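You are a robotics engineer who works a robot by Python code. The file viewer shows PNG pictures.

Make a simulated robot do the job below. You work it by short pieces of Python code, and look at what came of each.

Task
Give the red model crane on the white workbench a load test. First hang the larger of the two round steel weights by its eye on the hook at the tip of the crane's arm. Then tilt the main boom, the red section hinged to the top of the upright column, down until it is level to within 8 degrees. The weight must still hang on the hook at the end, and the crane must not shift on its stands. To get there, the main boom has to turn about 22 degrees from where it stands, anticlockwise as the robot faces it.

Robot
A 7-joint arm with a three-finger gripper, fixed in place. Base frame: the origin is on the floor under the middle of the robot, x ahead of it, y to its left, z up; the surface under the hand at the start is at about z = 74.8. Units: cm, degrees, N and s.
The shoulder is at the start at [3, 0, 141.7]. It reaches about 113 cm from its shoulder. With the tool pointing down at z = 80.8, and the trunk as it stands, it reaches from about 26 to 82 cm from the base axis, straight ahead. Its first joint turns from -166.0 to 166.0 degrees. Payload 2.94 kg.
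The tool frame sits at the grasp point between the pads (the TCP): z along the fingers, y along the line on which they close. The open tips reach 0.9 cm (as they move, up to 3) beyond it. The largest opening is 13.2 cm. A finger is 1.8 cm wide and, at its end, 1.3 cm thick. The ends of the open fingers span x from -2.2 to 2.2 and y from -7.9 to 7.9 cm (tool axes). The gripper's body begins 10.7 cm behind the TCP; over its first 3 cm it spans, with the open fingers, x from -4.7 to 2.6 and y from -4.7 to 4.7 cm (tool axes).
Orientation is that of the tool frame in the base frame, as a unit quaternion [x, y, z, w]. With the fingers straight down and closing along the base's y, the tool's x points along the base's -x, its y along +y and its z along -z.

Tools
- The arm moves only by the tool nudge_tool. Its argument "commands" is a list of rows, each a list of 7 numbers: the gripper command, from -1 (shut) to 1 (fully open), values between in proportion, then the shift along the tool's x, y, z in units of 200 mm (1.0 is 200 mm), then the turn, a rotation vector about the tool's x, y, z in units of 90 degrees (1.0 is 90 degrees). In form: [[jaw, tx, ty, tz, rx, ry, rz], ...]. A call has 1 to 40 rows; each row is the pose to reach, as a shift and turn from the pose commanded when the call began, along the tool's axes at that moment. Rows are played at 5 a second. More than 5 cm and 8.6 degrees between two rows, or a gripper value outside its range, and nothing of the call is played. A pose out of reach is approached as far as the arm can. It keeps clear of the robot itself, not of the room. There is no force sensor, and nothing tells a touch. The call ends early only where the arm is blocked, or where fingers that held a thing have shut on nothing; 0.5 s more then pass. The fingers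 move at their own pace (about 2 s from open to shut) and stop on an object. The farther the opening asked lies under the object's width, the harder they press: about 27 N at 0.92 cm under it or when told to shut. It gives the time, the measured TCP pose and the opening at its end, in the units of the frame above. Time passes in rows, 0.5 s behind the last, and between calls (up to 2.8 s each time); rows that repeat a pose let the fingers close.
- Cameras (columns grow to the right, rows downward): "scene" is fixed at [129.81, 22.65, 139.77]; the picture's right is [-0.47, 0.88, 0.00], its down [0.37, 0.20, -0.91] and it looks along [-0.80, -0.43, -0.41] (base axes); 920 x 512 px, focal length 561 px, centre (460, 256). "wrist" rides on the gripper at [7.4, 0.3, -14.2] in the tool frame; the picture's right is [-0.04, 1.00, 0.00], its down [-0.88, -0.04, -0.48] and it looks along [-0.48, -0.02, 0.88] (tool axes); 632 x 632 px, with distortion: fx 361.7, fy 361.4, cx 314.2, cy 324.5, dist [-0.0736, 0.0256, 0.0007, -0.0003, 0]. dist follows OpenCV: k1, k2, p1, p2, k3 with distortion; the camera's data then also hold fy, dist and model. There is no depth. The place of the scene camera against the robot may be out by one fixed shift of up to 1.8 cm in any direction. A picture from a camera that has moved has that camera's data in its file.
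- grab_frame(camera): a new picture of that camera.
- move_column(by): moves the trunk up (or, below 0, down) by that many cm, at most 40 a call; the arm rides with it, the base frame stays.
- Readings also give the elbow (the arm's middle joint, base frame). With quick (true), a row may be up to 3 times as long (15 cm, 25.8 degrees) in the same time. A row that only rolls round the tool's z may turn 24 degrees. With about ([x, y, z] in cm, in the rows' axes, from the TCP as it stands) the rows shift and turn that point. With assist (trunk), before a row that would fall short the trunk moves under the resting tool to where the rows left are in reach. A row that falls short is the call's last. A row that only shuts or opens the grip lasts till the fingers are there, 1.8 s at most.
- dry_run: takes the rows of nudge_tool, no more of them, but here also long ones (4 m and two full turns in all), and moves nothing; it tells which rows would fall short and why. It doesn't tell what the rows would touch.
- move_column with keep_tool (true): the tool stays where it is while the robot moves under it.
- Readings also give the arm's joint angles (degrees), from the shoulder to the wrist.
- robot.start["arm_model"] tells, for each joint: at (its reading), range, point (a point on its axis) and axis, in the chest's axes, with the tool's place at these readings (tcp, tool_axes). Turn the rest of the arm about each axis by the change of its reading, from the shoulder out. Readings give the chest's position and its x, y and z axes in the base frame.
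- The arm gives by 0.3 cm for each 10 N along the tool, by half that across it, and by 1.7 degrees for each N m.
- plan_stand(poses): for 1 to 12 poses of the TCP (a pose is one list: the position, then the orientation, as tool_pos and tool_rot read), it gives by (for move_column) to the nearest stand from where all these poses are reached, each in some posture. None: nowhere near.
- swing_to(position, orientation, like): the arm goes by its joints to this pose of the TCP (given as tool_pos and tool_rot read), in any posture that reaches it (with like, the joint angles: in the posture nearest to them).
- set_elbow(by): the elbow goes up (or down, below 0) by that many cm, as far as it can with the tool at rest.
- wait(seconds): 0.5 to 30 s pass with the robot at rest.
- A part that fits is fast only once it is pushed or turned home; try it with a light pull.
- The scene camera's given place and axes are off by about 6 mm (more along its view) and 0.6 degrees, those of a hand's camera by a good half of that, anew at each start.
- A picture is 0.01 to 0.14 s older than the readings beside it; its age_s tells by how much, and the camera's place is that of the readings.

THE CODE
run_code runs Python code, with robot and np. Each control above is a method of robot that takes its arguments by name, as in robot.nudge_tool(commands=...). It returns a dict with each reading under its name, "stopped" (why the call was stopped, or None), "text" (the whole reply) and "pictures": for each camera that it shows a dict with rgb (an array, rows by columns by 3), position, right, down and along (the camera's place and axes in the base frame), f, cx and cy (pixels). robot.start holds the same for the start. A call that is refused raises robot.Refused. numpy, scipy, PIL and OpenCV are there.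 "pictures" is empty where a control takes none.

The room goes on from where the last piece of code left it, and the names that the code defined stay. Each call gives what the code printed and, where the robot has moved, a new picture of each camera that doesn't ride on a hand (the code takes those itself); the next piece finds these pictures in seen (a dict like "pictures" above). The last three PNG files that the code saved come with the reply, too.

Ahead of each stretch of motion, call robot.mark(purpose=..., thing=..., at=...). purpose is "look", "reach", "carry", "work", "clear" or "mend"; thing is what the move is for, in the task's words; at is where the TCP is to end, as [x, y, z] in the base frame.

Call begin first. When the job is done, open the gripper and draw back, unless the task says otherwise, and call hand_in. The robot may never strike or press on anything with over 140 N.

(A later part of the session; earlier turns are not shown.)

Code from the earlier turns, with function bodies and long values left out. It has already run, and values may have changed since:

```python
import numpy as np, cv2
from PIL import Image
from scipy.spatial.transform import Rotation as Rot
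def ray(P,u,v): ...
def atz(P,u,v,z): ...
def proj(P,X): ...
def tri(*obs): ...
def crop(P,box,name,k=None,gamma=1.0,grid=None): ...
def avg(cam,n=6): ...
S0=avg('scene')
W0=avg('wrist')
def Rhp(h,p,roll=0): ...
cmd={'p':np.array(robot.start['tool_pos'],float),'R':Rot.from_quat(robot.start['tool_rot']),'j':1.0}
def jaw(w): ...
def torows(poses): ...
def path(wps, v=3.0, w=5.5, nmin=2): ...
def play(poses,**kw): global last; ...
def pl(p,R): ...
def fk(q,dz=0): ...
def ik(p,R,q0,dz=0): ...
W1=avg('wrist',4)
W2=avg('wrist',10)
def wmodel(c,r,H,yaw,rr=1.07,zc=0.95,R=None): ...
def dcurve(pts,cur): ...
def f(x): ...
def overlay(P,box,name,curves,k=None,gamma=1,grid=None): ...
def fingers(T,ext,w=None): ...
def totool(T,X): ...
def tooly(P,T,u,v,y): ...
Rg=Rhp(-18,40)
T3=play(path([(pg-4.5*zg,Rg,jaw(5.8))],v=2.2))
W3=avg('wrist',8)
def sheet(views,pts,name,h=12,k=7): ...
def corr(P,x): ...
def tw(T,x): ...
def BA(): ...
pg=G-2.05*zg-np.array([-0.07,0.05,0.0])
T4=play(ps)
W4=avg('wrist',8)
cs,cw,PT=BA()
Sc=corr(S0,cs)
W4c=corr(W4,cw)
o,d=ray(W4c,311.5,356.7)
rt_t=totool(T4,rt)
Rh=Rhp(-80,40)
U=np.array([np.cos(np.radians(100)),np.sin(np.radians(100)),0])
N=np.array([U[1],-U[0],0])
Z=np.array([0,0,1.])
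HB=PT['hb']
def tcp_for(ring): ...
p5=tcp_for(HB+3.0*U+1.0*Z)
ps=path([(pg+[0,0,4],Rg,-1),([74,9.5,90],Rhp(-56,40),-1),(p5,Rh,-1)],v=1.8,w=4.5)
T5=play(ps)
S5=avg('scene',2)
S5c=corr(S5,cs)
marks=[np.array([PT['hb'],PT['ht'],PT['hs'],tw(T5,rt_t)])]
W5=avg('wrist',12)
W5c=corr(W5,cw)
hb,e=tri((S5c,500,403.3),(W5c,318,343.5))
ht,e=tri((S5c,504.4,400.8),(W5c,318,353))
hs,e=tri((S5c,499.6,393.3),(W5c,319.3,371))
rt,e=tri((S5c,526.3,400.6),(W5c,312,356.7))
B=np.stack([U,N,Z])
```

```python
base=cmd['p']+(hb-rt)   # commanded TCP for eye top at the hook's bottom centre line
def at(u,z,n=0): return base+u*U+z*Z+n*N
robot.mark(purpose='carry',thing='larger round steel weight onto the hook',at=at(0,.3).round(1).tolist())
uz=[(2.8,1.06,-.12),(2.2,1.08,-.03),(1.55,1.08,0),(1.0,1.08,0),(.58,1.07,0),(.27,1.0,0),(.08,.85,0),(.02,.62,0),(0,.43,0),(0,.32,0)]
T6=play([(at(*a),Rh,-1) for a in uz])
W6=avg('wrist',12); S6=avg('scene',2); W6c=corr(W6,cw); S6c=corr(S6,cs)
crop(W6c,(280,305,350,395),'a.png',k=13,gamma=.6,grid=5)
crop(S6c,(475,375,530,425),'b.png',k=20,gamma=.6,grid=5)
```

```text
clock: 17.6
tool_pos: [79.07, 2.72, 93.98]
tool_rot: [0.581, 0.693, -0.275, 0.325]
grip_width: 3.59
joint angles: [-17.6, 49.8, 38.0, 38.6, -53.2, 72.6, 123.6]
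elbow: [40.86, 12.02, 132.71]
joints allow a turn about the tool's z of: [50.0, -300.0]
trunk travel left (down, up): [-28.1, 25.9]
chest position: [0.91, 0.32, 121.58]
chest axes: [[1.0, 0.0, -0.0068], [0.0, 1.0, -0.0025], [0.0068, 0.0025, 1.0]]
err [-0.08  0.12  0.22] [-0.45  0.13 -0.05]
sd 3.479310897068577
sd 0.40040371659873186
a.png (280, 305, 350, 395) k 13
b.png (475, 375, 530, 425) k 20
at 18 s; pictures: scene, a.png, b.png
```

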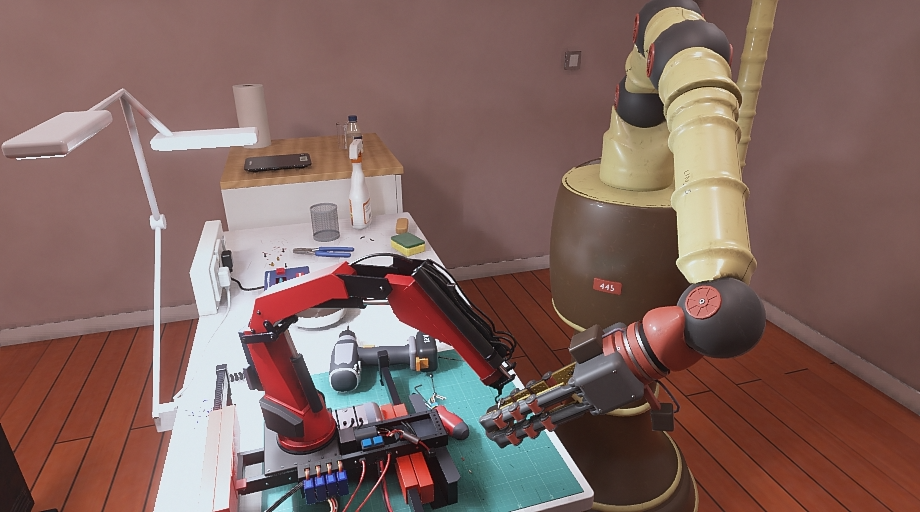

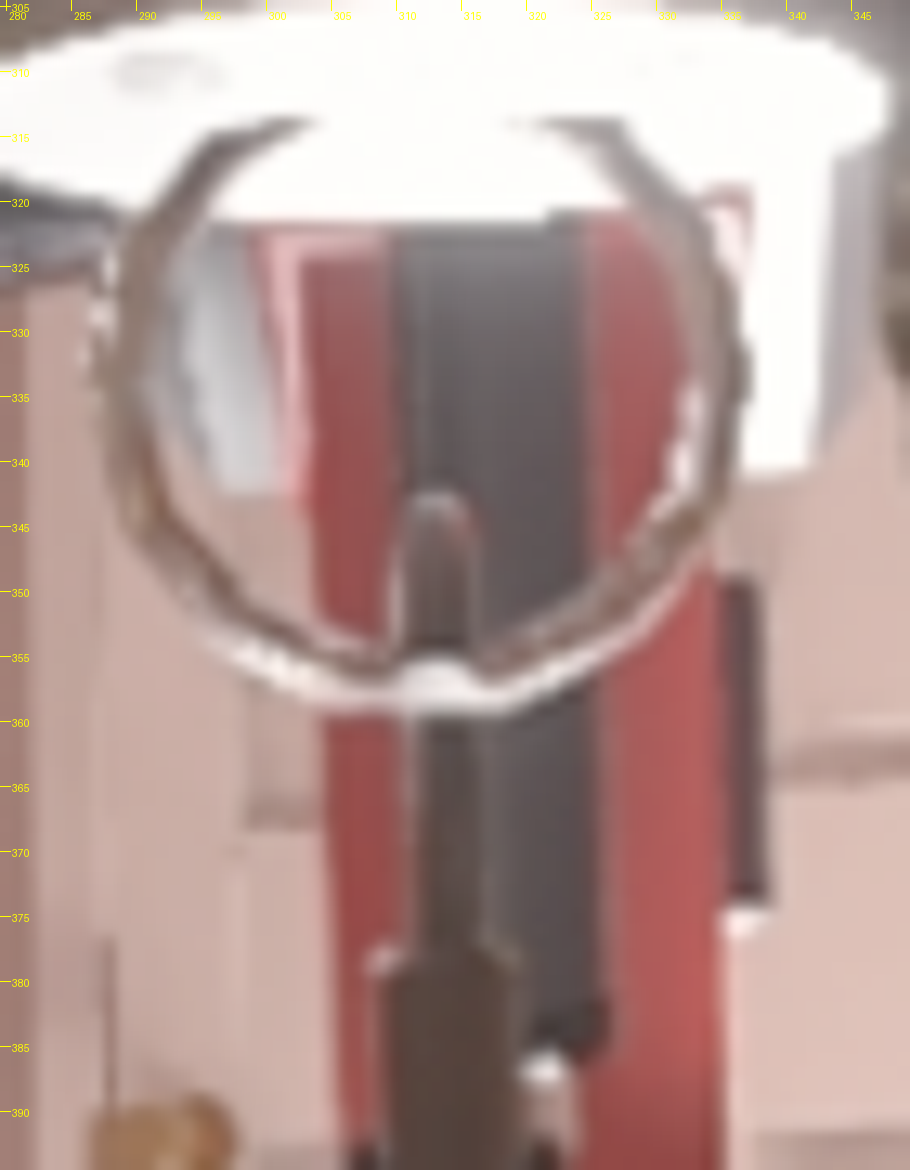

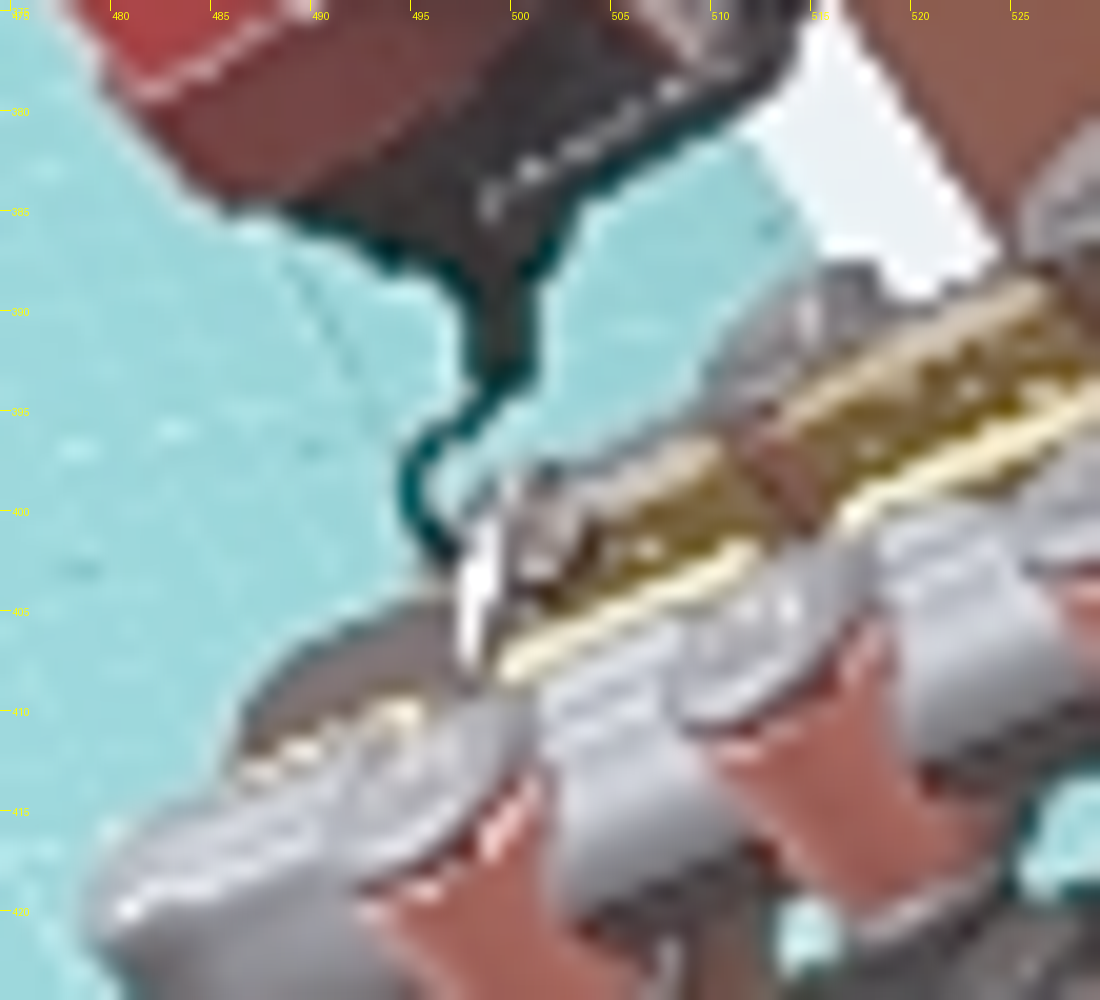

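```python
p7=at(0,-0.03)
robot.mark(purpose='carry',thing='larger round steel weight onto the hook',at=p7.round(1).tolist())
T7=play([(at(0,.12),Rh,-1),(p7,Rh,-1)])
W7=avg('wrist',8); S7=avg('scene',2)
crop(W7,(280,305,350,395),'a.png',k=13,gamma=.6,grid=5)
crop(S7,(475,375,530,425),'b.png',k=20,gamma=.6,grid=5)
```

```text
clock: 18.4
tool_pos: [79.08, 2.81, 93.9]
tool_rot: [0.581, 0.692, -0.275, 0.328]
grip_width: 3.59
joint angles: [-17.7, 50.7, 37.6, 37.9, -53.3, 72.9, 123.6]
elbow: [41.12, 12.19, 132.29]
joints allow a turn about the tool's z of: [50.0, -300.0]
trunk travel left (down, up): [-28.1, 25.9]
chest position: [0.66, 0.33, 121.61]
chest axes: [[1.0, -0.0001, -0.0052], [0.0001, 1.0, -0.0024], [0.0052, 0.0024, 1.0]]
err [-0.07  0.21  0.49] [-0.68 -0.15 -0.02]
sd 6.190234428445114
sd 0.39957399230072466
a.png (280, 305, 350, 395) k 13
b.png (475, 375, 530, 425) k 20
at 18 s; pictures: scene, a.png, b.png
```

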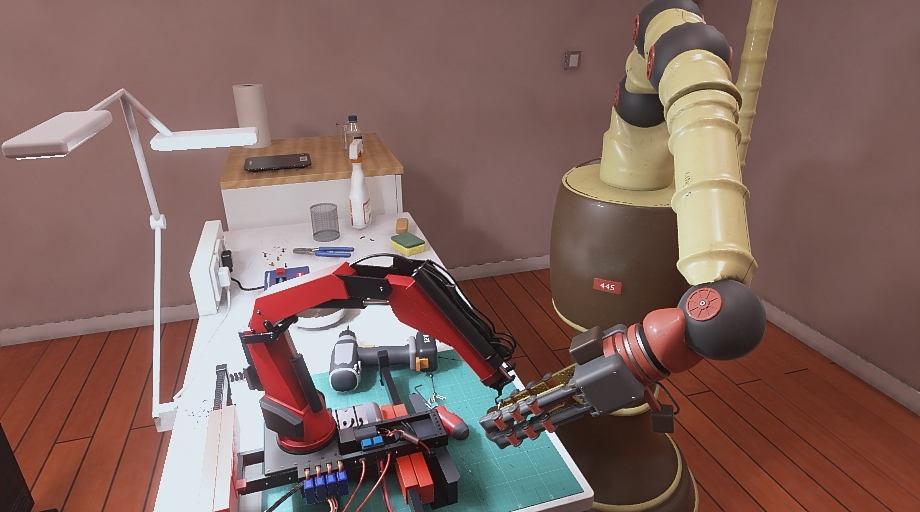

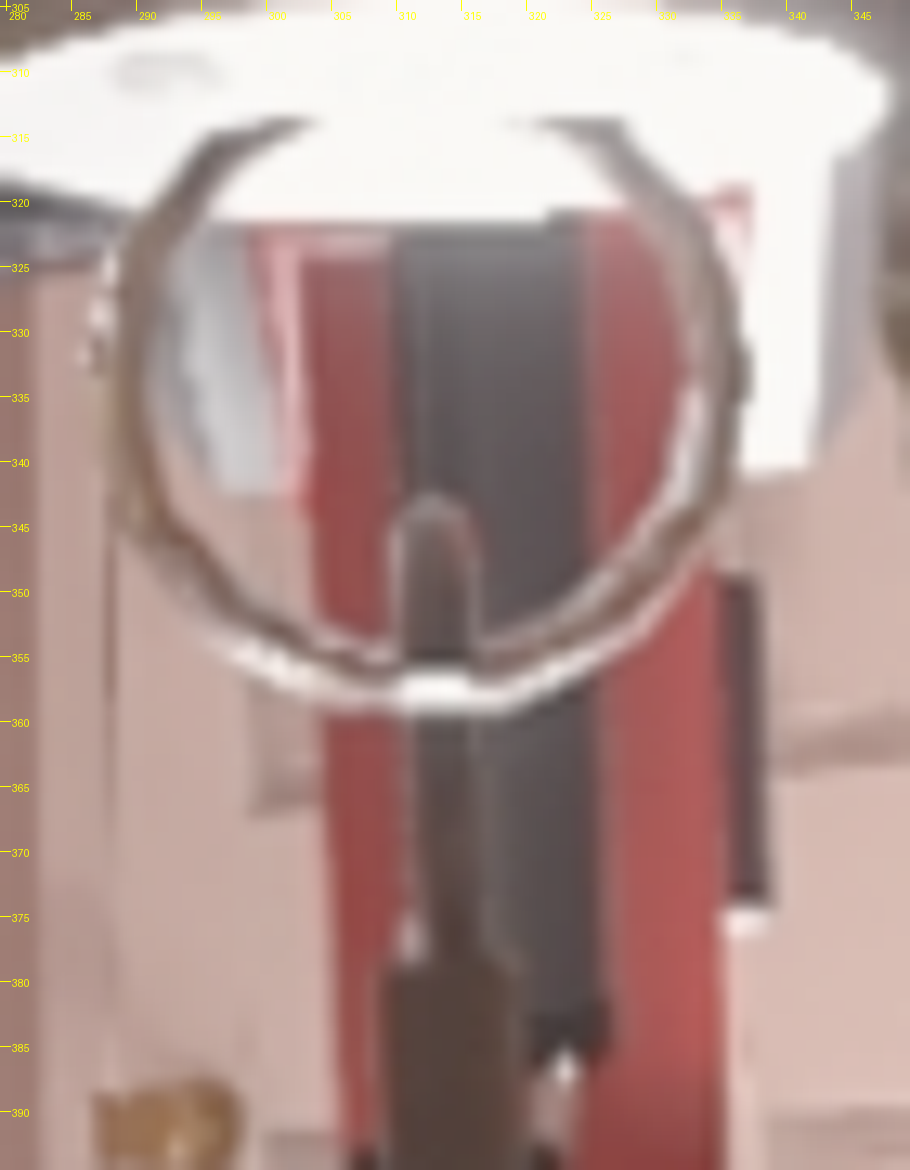

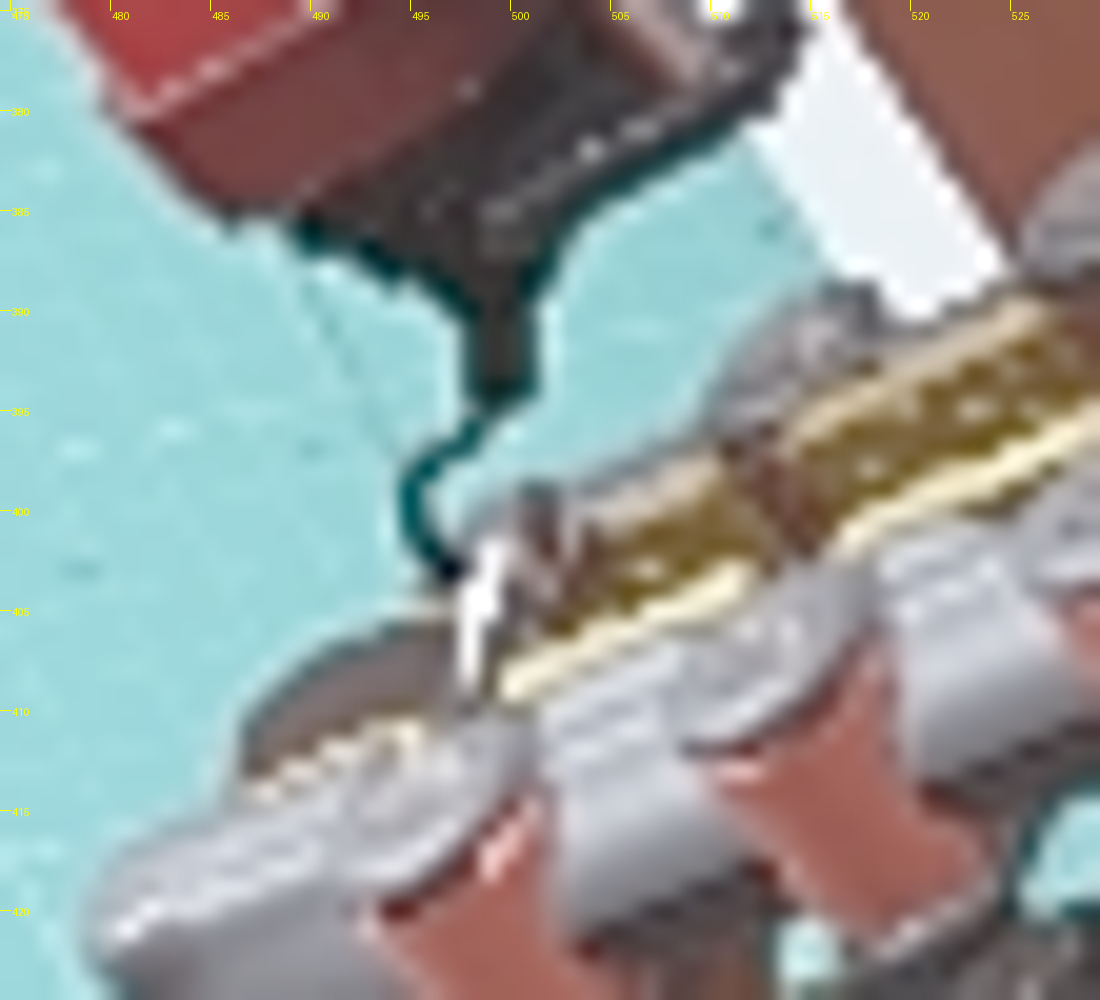

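```python
def flow(A,B,pts,win=11):
    a=cv2.cvtColor(A['rgb'],cv2.COLOR_RGB2GRAY); b=cv2.cvtColor(B['rgb'],cv2.COLOR_RGB2GRAY)
    p=np.array(pts,np.float32)[:,None]; q,s,e=cv2.calcOpticalFlowPyrLK(a,b,p,None,winSize=(win,win),maxLevel=1); return (q-p)[:,0].round(2)
fp={'jibtip':(484,378),'bracket':(511,375),'shank':(499,390),'knuckle':(380,287),'boomend':(333,275),'boomroot':(257,300),'coltop':(242,336),'base':(372,441),'valves':(325,485),'stand':(452,478),'drill':(345,378),'outr':(222,368)}
S7=avg('scene',3)
for k,a,b,c in zip(fp,flow(S0,S5,list(fp.values())),flow(S0,S6,list(fp.values())),flow(S0,S7,list(fp.values()))): print(k,a,b,c)
W7=avg('wrist',16)
crop(W7,(220,220,440,520),'a.png',k=4,gamma=.6)
im=Image.new('RGB',(1500,600))
for i,P in enumerate((S0,S6,S7)): im.paste(crop(P,(488,385,513,415),'t.png',k=20,gamma=.8,grid=5),(i*500,0))
im.save('b.png')
```

```text
sd 0.5376357528892713
jibtip [-0.01 -0.01] [-0.01 -0.  ] [-0.06  0.68]
bracket [0. 0.] [0.02 0.  ] [0.06 0.7 ]
shank [ 0. -0.] [0.01 0.03] [-0.11  0.72]
knuckle [-0.   -0.01] [-0.01 -0.01] [-0.08  0.58]
boomend [ 0. -0.] [ 0.01 -0.  ] [0.18 0.32]
boomroot [-0.01  0.  ] [-0.01  0.  ] [0.09 0.06]
coltop [-0. -0.] [-0.01 -0.01] [ 0.05 -0.03]
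base [-0.04  0.02] [-0.05  0.02] [-0.06  0.06]
valves [-0.03 -0.03] [-0.04  0.02] [-0.07  0.05]
stand [ 0.01 -0.01] [-0.01 -0.01] [ 0.01 -0.03]
drill [-0.41 -0.02] [-0.43  0.  ] [-0.41  0.04]
outr [ 0. -0.] [ 0.01 -0.  ] [ 0.01 -0.02]
sd 4.0164838034310755
a.png (220, 220, 440, 520) k 4
t.png (488, 385, 513, 415) k 20
t.png (488, 385, 513, 415) k 20
t.png (488, 385, 513, 415) k 20
at 18 s; pictures: a.png, t.png, b.png
```

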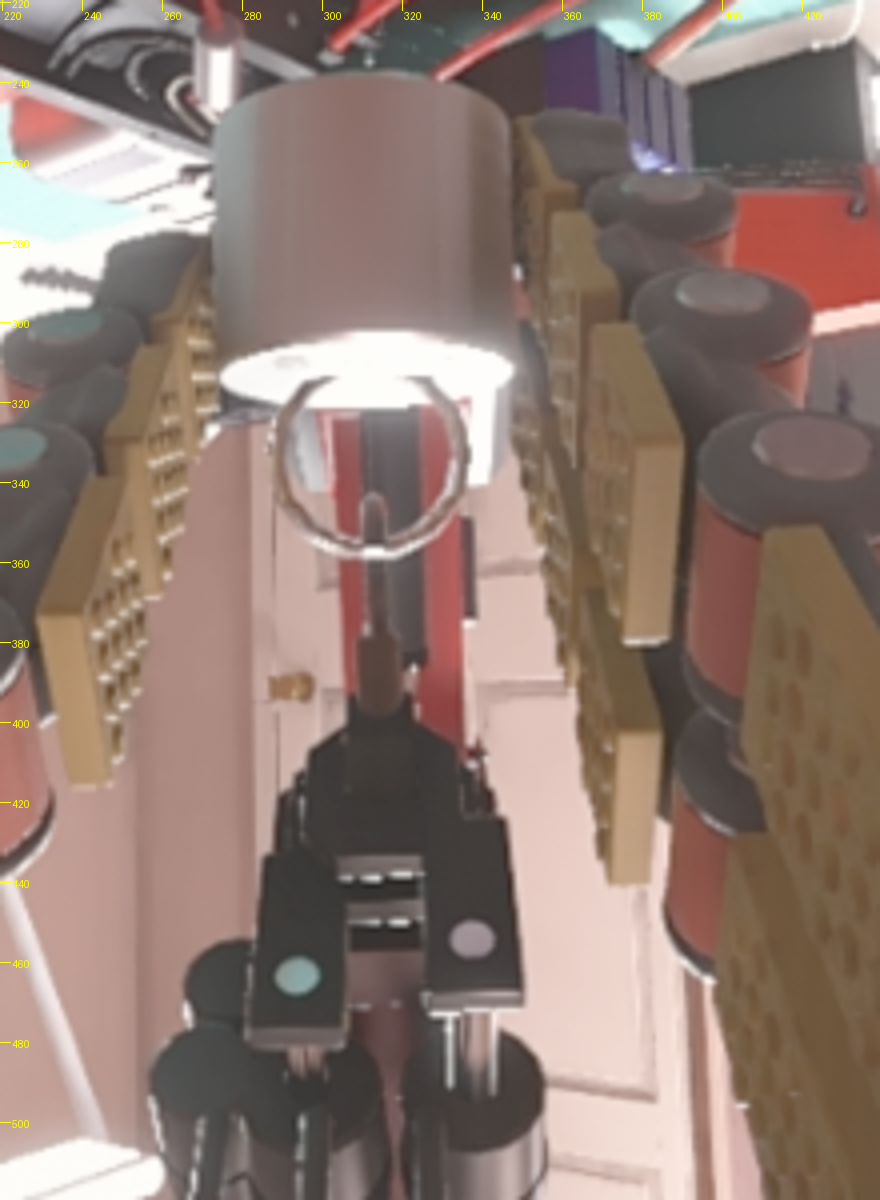

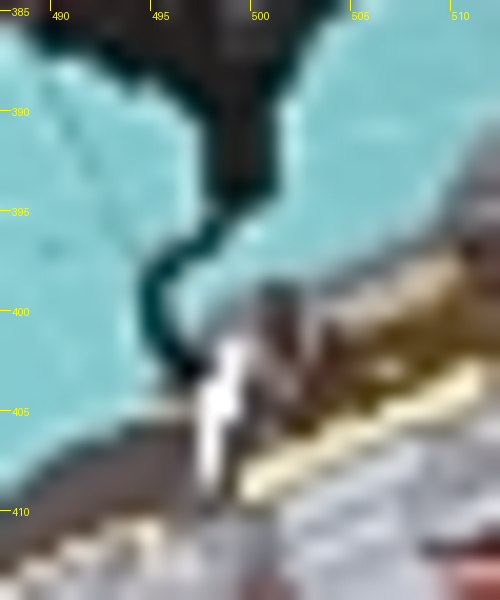

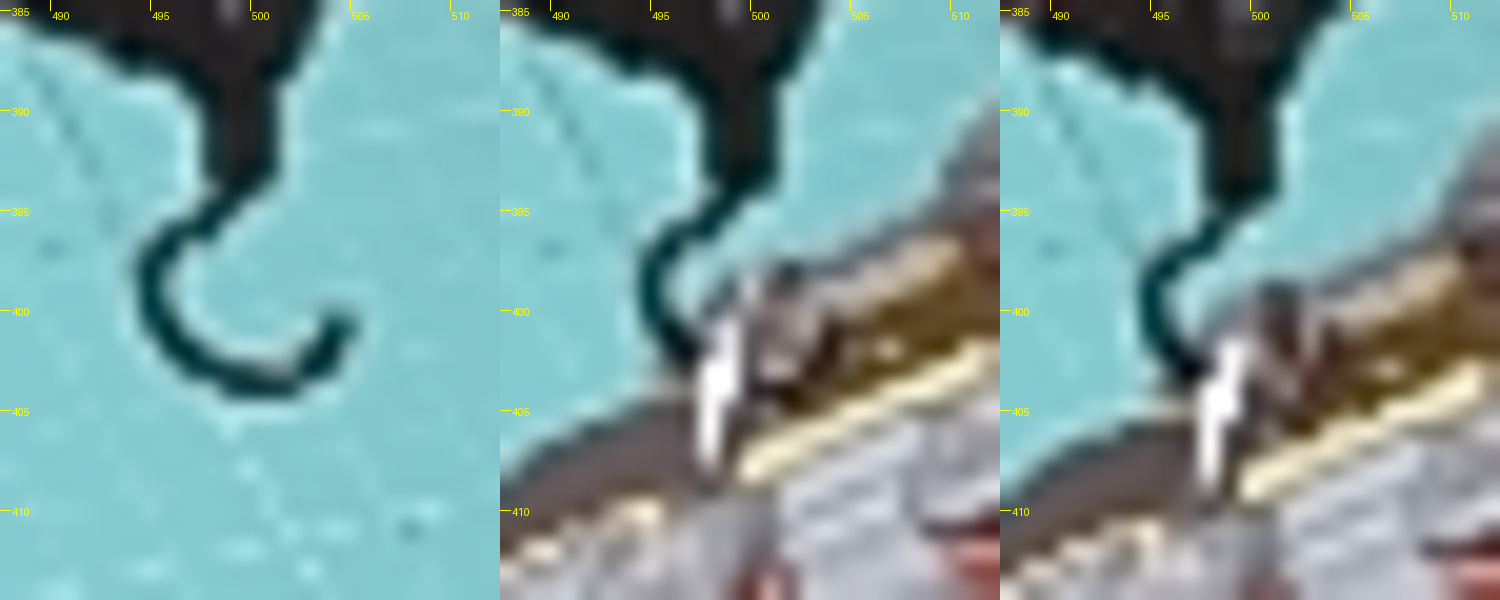

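```python
zh=Rh.apply([0,0,1]); p8=at(0,.25); p9=p8-6.5*zh+1.5*U
robot.mark(purpose='clear',thing='larger round steel weight on the hook',at=p9.round(1).tolist())
save=dict(cmd); cmd.update(p=p8,j=jaw(6.2)); back=path([(p9,Rh,jaw(6.2))],v=1.4); cmd.update(save)
T8=play([(p8,Rh,-1),(p8,Rh,jaw(6.2))]+back)
W8=avg('wrist',8); S8=avg('scene',3); W8c=corr(W8,cw); S8c=corr(S8,cs)
crop(W8,(0,0,632,632),'a.png',k=2,gamma=.7)
crop(S8,(465,370,535,445),'b.png',k=14,gamma=.8,grid=5)
```

```text
clock: 21.6
tool_pos: [77.92, 9.03, 97.99]
tool_rot: [0.583, 0.694, -0.27, 0.326]
grip_width: 6.2
joint angles: [-22.3, 48.3, 36.1, 38.5, -50.2, 77.5, 123.4]
elbow: [39.41, 14.97, 134.69]
joints allow a turn about the tool's z of: [50.0, -300.0]
trunk travel left (down, up): [-28.1, 25.9]
chest position: [0.87, 0.39, 121.57]
chest axes: [[1.0, 0.0, -0.0064], [0.0, 1.0, -0.003], [0.0064, 0.003, 1.0]]
err [-0.11  0.05  0.13] [-0.01 -0.31  0.08]
sd 5.228908371630057
sd 0.5373313802987287
a.png (0, 0, 632, 632) k 2
b.png (465, 370, 535, 445) k 14
at 22 s; pictures: scene, a.png, b.png
```

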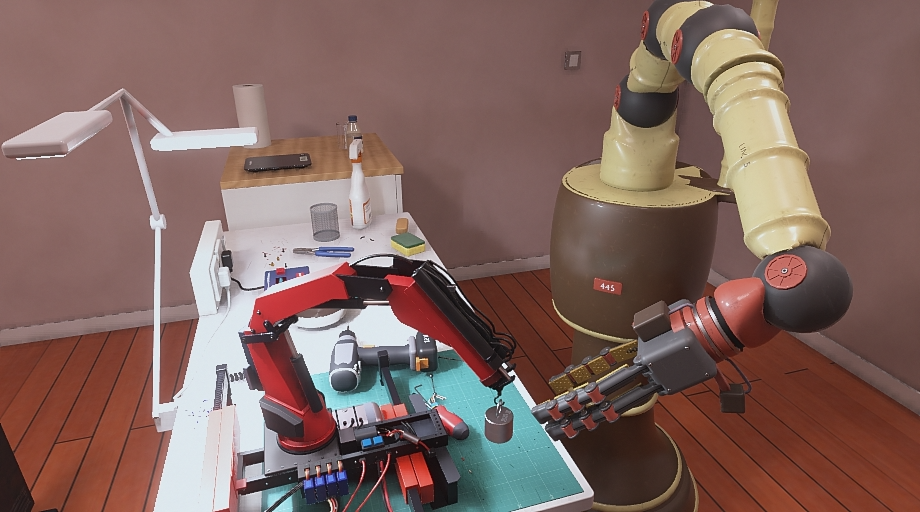

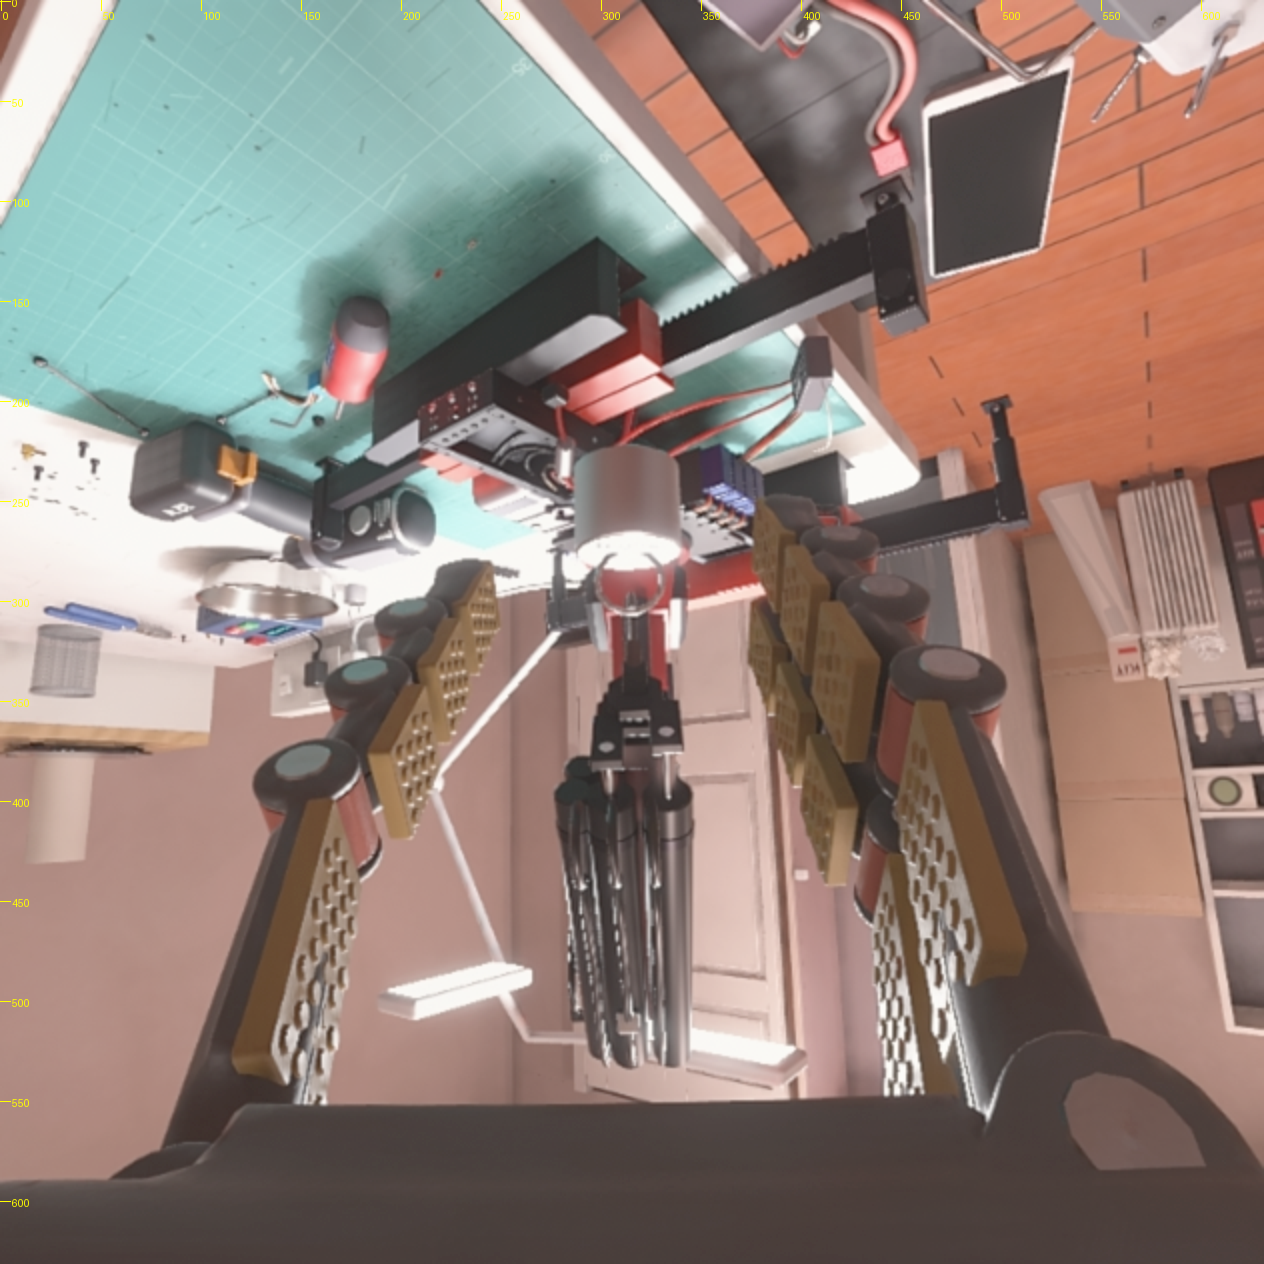

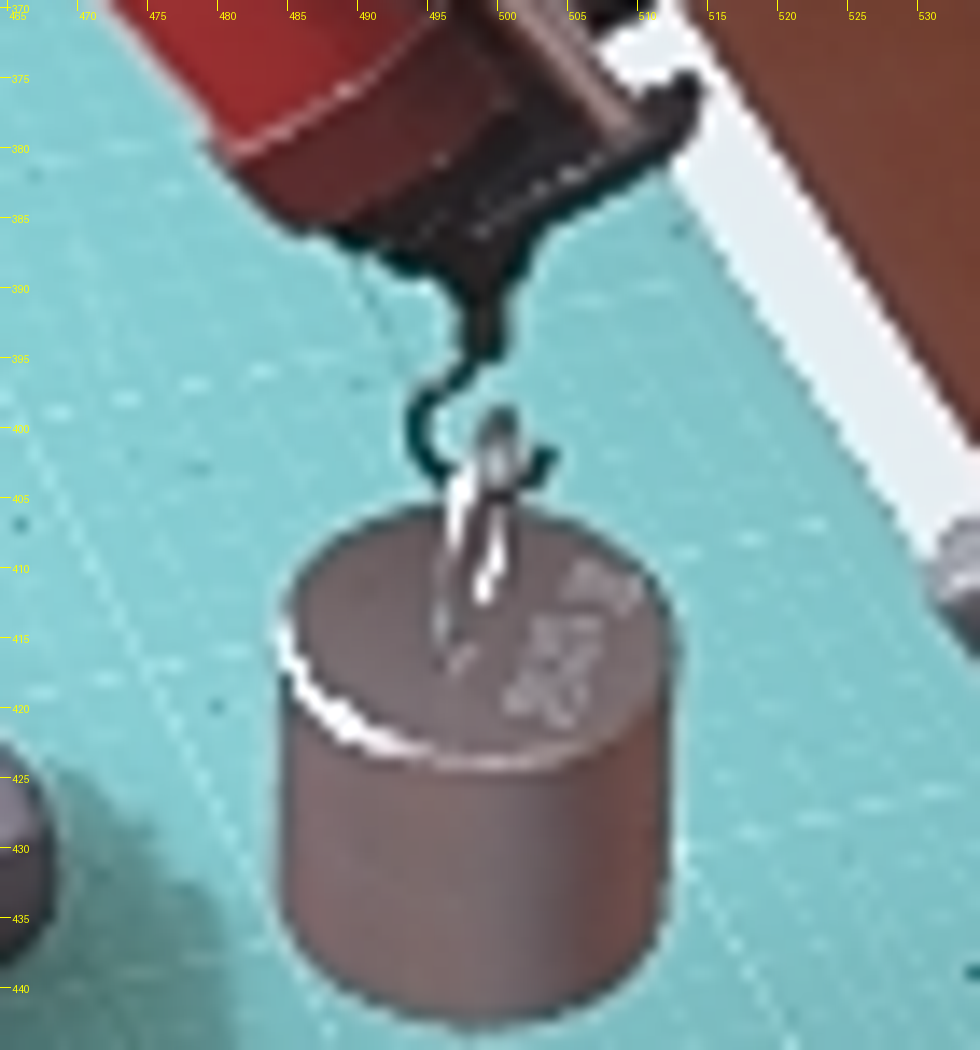

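```python
for k,a in zip(fp,flow(S0,S8,list(fp.values()))): print(k,a)
mid_end=(PT['b2']+PT['b3'])/2; print(mid_end, np.degrees(np.arctan2(*(hb-mid_end)[1::-1])))
def onplane(P,u,v,n):
    o,d=ray(P,u,v); return o+d*((mid_end+n*N-o)@N)/(d@N)
def loc(X): return (B@(X-mid_end*[1,1,0])).round(2)
W0c=corr(W0,cw); W1c=corr(W1,cw); W2c=corr(W2,cw); W3c=corr(W3,cw)
for nm,uv in {'hinge':(252.3,330.3),'pin':(258,312),'b1':(255.5,298.3),'b2':(331.5,273.5),'low1':(274,322.5),'low2':(332,298),'knuckle':(380.5,287.5)}.items(): print(nm,loc(onplane(Sc,*uv,1.9)))
print('hinge w0',loc(onplane(W0c,294.5,405,-2.0)),'pin',loc(onplane(W0c,302.5,417,-2.0)),'w1',loc(onplane(W1c,286,522,-2.0)),'w3',loc(onplane(W3c,64,548,-2.0)))
for a,b in [((458.5,477.5),(312,164.5)),((449,483),(302,157))]: X,e=tri((Sc,*a),(W8c,*b)); print('stand',X,e,loc(X))
Hg=onplane(Sc,252.3,330.3,2.0)-2.0*N
def turn(X,a): return Hg+Rot.from_rotvec(-N*np.radians(a)).apply(X-Hg)
piv=hb+2.6*Z
for a in (0,14,18,22,25): print(a,loc(turn(piv,a)), (turn(piv,a)-(2.6-.5+5.2)*Z).round(1), loc(turn(mid_end,a)))
crop(S8,(380,420,480,512),'a.png',k=10,gamma=.6)
overlay(W8c,(220,90,380,230),'b.png',wmodel(turn(piv,22)-7.3*Z,1.8,3.1,10),k=7,gamma=.6)
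overlay(W2c,(200,230,380,370),'c.png',wmodel(turn(piv,22)-7.3*Z,1.8,3.1,10),k=7,gamma=.6)
print('lamp',tri((Sc,256,137),(W8c,262,487)),tri((Sc,108,117),(W8c,400,528)))
```

```text
jibtip [-0.22  1.24]
bracket [0.07 1.2 ]
shank [-0.47  1.12]
knuckle [0.23 0.64]
boomend [0.12 0.51]
boomroot [0.12 0.06]
coltop [ 0.04 -0.07]
base [-0.07  0.06]
valves [-0.07  0.05]
stand [0.03 0.  ]
drill [-0.4   0.04]
outr [ 0.02 -0.01]
[ 82.93939735 -19.21386406 110.66483999] 99.98203988085032
hinge [-13.02   1.9  100.32]
pin [-11.57   1.9  103.37]
b1 [-11.58   1.9  105.4 ]
b2 [8.0000e-02 1.9000e+00 1.1065e+02]
low1 [ -9.33   1.9  102.18]
low2 [ -0.23   1.9  107.27]
knuckle [  6.44   1.9  109.74]
hinge w0 [-13.04  -2.   100.13] pin [-11.62  -2.   103.22] w1 [-13.04  -2.   100.2 ] w3 [-10.99  -2.   102.08]
stand [80.47 -4.08 80.88] [0.21, 0.21] [15.33  0.2  80.88]
stand [79.91 -5.95 78.62] [0.08, 0.08] [13.59 -0.68 78.62]
0 [2.071e+01 1.000e-02 9.729e+01] [79.4  1.2 90. ] [  0.     0.   110.66]
14 [1.896e+01 1.000e-02 8.924e+01] [79.7 -0.5 81.9] [  2.1   -0.   107.23]
18 [1.810e+01 1.000e-02 8.705e+01] [79.8 -1.4 79.7] [  2.54  -0.   106.17]
22 [1.710e+01 1.000e-02 8.491e+01] [80.  -2.4 77.6] [  2.91   0.   105.07]
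25 [1.624e+01 1.000e-02 8.336e+01] [80.1 -3.2 76.1] [  3.13   0.   104.24]
a.png (380, 420, 480, 512) k 10
b.png (220, 90, 380, 230) k 7
c.png (200, 230, 380, 370) k 7
lamp (array([ 74.24, -42.21, 119.26]), [3.66, 3.66]) (array([ 97.12, -37.87, 126.35]), [3.49, 3.49])
at 22 s; pictures: a.png, b.png, c.png
```

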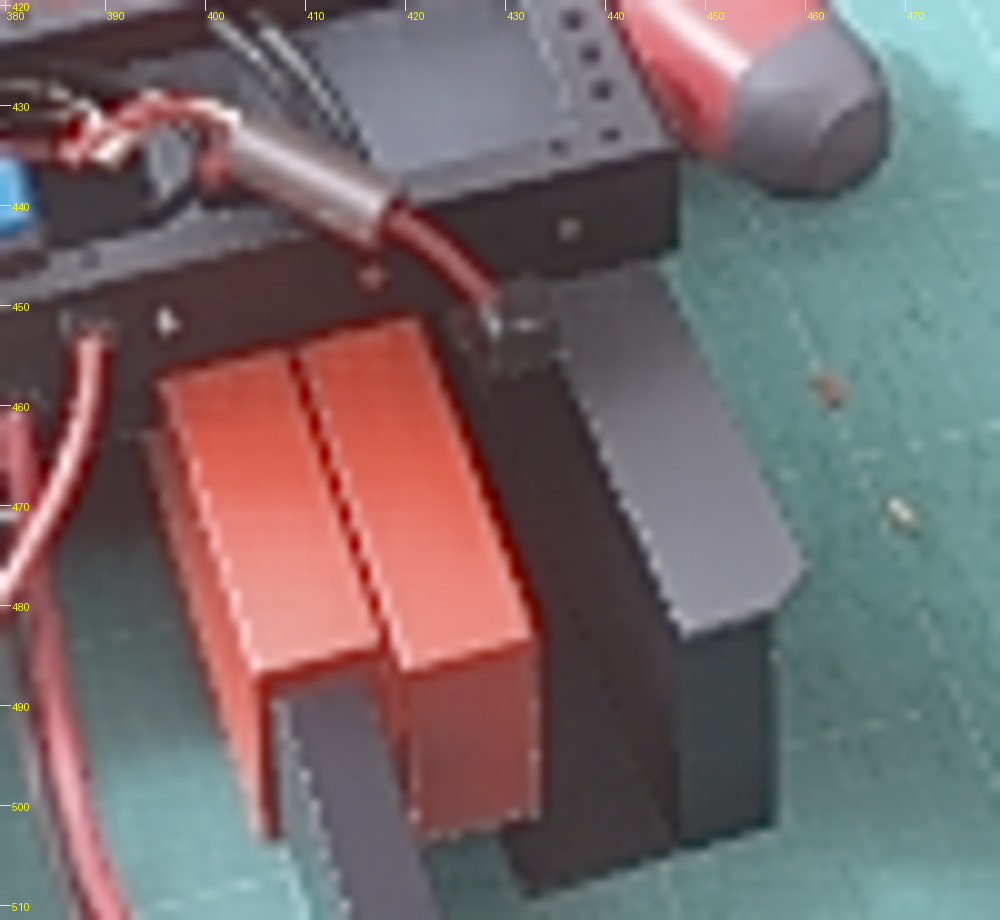

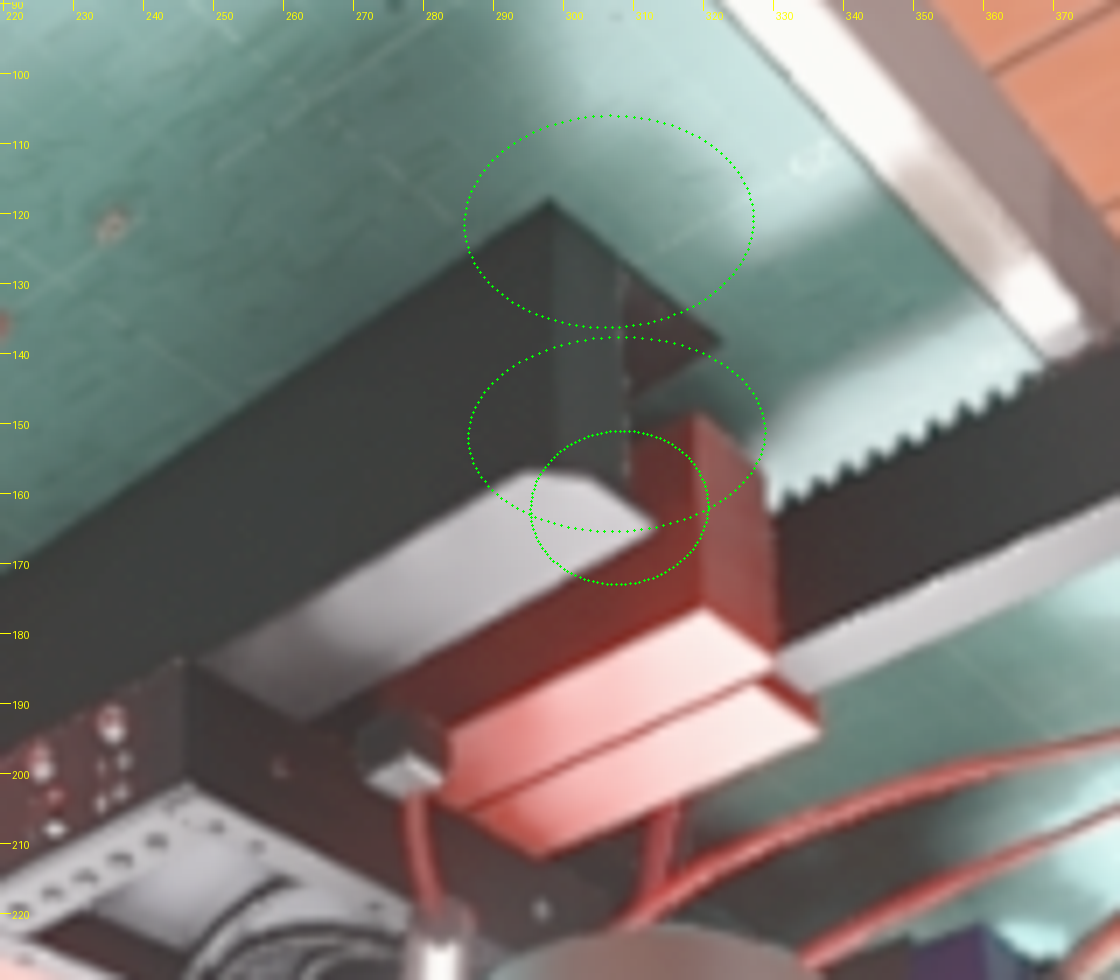

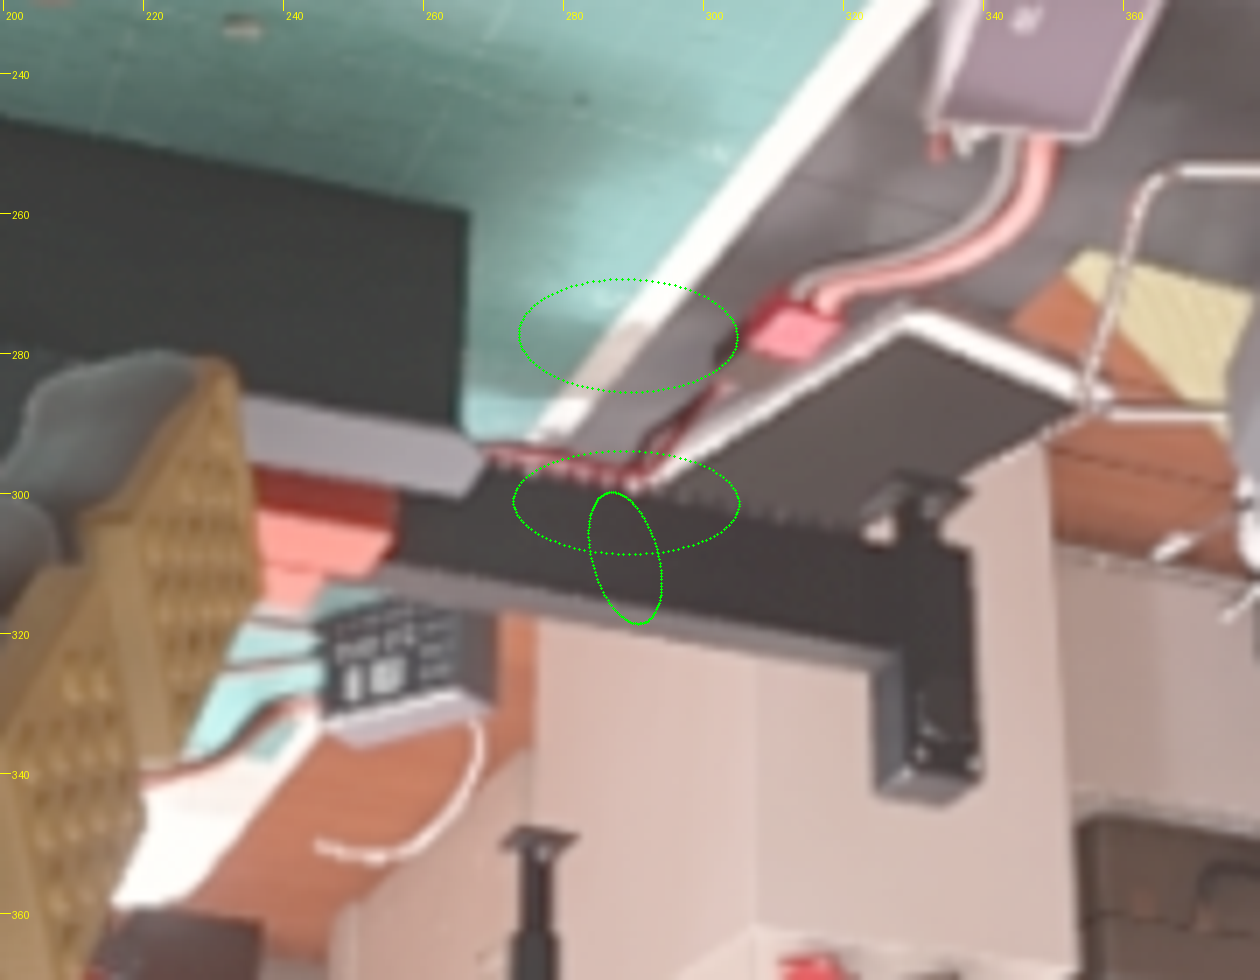

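```python
ST=[]
for a,b in [((459.5,476.5),(294,156.5)),((456,480.5),(303.5,157.5)),((448,483),(313,165))]: X,e=tri((Sc,*a),(W8c,*b)); ST.append(X); print('stand',X,e,loc(X))
X=atz(W8c,298,118,74.88); ST.append(X); print(loc(X),loc(atz(W2c,266.5,259.5,74.88)))
for a in (20,22,23,24,25): print(a,min(np.linalg.norm((turn(piv,a)-s)[:2]) for s in ST)-1.8)
print('lamp',tri((Sc,256,137),(W8c,195,502)),tri((Sc,155,143),(W8c,260,487)),tri((Sc,25,150),(W8c,395,532)))
Hg=mid_end*[1,1,0]-13.03*U+100.25*Z
outl=np.array([loc(onplane(Sc,*uv,0))[[0,2]] for uv in [(515,363),(516,345),(508,334),(495,328),(490,318),(470,304),(455,280),(432,260),(405,257),(385,253),(365,256),(339,267)]]); print(outl)
Rp=Rhp(-80,68); ct=np.array([2.2,0.6,2.9])
sl=np.radians(24.2); C0=mid_end-1.6*(np.cos(sl)*U+np.sin(sl)*Z)
def push(a): return turn(C0,a)-Rp.apply(ct)
def L(u,z,n=0): return mid_end*[1,1,0]+u*U+z*Z+n*N
ps=path([(L(24,111),Rhp(-80,49),-.6),(L(11,120.5,-.4),Rhp(-80,60),-1),(L(-1,119.5,-.6),Rhp(-80,66),-1),(push(-7),Rp,-1)],v=2.8)
oc=np.concatenate([np.linspace(outl[i],outl[i+1],10) for i in range(len(outl)-1)])
for p,R,j in ps:
    c=loc(p+R.apply(ct)); print(loc(p),c,np.linalg.norm(oc-c[[0,2]],axis=1).min().round(1))
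print(robot.dry_run(commands=torows(ps+[(push(a),Rp,-1) for a in (0,10,20,25)]))['text'])
```

```text
stand [79.   -4.75 79.54] [0.1, 0.1] [14.93 -1.37 79.54]
stand [79.88 -4.83 79.55] [0.12, 0.12] [14.7  -0.52 79.55]
stand [80.88 -5.55 79.72] [0.08, 0.08] [13.81  0.34 79.72]
[14.56 -0.86 74.88] [14.57 -1.14 74.88]
20 1.1674674543035175
22 0.6554528795969394
23 0.38781335317434773
24 0.11344232429770762
25 -0.16624677138269495
lamp (array([ 63.37, -51.42, 119.86]), [0.22, 0.22]) (array([ 75.5 , -60.8 , 120.14]), [0.05, 0.05]) (array([100.36, -45.15, 126.25]), [0.15, 0.15])
[[2.2380e+01 1.0120e+02]
 [2.2410e+01 1.0372e+02]
 [2.1420e+01 1.0503e+02]
 [1.9860e+01 1.0555e+02]
 [1.9230e+01 1.0679e+02]
 [1.6810e+01 1.0824e+02]
 [1.5010e+01 1.1108e+02]
 [1.2260e+01 1.1323e+02]
 [8.9100e+00 1.1316e+02]
 [6.3800e+00 1.1334e+02]
 [3.7200e+00 1.1261e+02]
 [3.0000e-02 1.1064e+02]]
[2.846e+01 6.000e-02 9.915e+01] [27.7   0.66 95.59] 7.7
[2.8110e+01 6.0000e-02 1.0105e+02] [27.42  0.66 97.47] 6.3
[2.7490e+01 6.0000e-02 1.0341e+02] [26.89  0.66 99.82] 4.7
[2.6550e+01 5.0000e-02 1.0606e+02] [ 26.06   0.65 102.46] 3.7
[2.527e+01 2.000e-02 1.088e+02] [ 24.91   0.62 105.18] 2.9
[ 2.3710e+01 -1.0000e-02  1.1144e+02] [ 23.5    0.59 107.8 ] 3.5
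[ 2.1470e+01 -7.0000e-02  1.1427e+02] [ 21.42   0.53 110.63] 4.4
[ 18.49  -0.17 117.12] [ 18.6    0.43 113.48] 4.3
[ 15.09  -0.28 119.38] [ 15.36   0.32 115.75] 3.9
[ 11.64  -0.38 120.47] [ 12.07   0.22 116.85] 3.6
[  8.09  -0.46 120.44] [  8.65   0.14 116.85] 3.7
[  4.31  -0.53 120.23] [4.9800e+00 7.0000e-02 1.1665e+02] 3.6
[  1.1   -0.58 119.9 ] [1.8600e+00 2.0000e-02 1.1634e+02] 4.2
[ -1.07  -0.6  119.48] [ -0.24  -0.   115.93] 4.8
[ -2.4   -0.61 118.06] [-1.5200e+00 -1.0000e-02  1.1453e+02] 4.2
[ -3.24  -0.6  116.18] [ -2.31  -0.   112.66] 3.1
[ -3.69  -0.6  114.86] [ -2.73  -0.   111.35] 2.8
every row is in reach
at 22 s; pictures: scene
```

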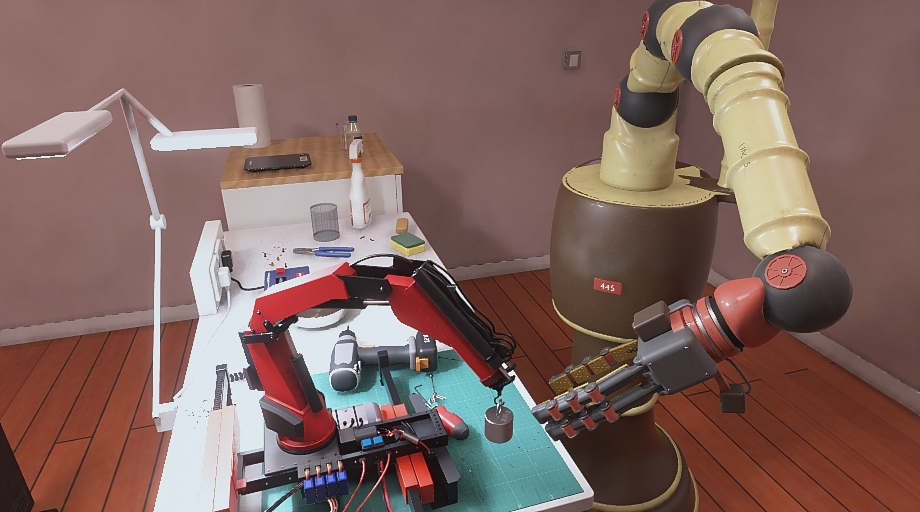

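```python
np.set_printoptions(suppress=True)
ps=path([(L(26.5,111),Rhp(-80,49),-.6),(L(12,121,-.4),Rhp(-80,60),-1),(L(-1,119.5,-.6),Rhp(-80,66),-1),(push(-6),Rp,-1)],v=2.8)
print([min(np.linalg.norm(oc-loc(p+R.apply(c))[[0,2]],axis=1).min() for c in ([2.2,0,3],[-2.2,0,3])).round(1).item() for p,R,j in ps])
d=robot.dry_run(commands=torows(ps))['text']; print(d)
if 'every row' in d:
    robot.mark(purpose='reach',thing='main boom',at=push(0).round(1).tolist())
    T9=play(ps)
    W9=avg('wrist',6); S9=avg('scene',3); W9c=corr(W9,cw); S9c=corr(S9,cs)
    mk=[np.array([PT['b1'],PT['b2'],PT['b3'],C0,tw(T9,ct)])]
    overlay(W9c,(160,130,480,450),'a.png',mk,k=4,gamma=.8)
    overlay(S9c,(240,200,400,340),'b.png',mk,k=8,gamma=.8)
```

```text
[3.4, 2.5, 2.2, 2.5, 3.8, 5.2, 6.1, 5.6, 5.2, 4.5, 4.1, 3.9, 3.9, 4.4, 4.7, 3.9, 2.8, 2.6]
every row is in reach
clock: 25.8
tool_pos: [82.71, -22.82, 114.84]
tool_rot: [0.631, 0.751, -0.123, 0.148]
grip_width: 0.01
joint angles: [9.4, 41.7, 22.8, 36.8, -21.9, 71.8, 76.4]
elbow: [39.37, -6.08, 144.3]
joints allow a turn about the tool's z of: [100.0, -250.0]
trunk travel left (down, up): [-28.1, 25.9]
chest position: [0.65, 0.04, 121.56]
chest axes: [[1.0, 0.0, -0.0065], [0.0, 1.0, 0.0002], [0.0065, -0.0002, 1.0]]
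err [-0.25 -0.06  0.16] [-0.18 -0.15 -0.05]
sd 4.444972388281856
sd 0.5377092147106475
a.png (160, 130, 480, 450) k 4
b.png (240, 200, 400, 340) k 8
at 26 s; pictures: scene, a.png, b.png
```

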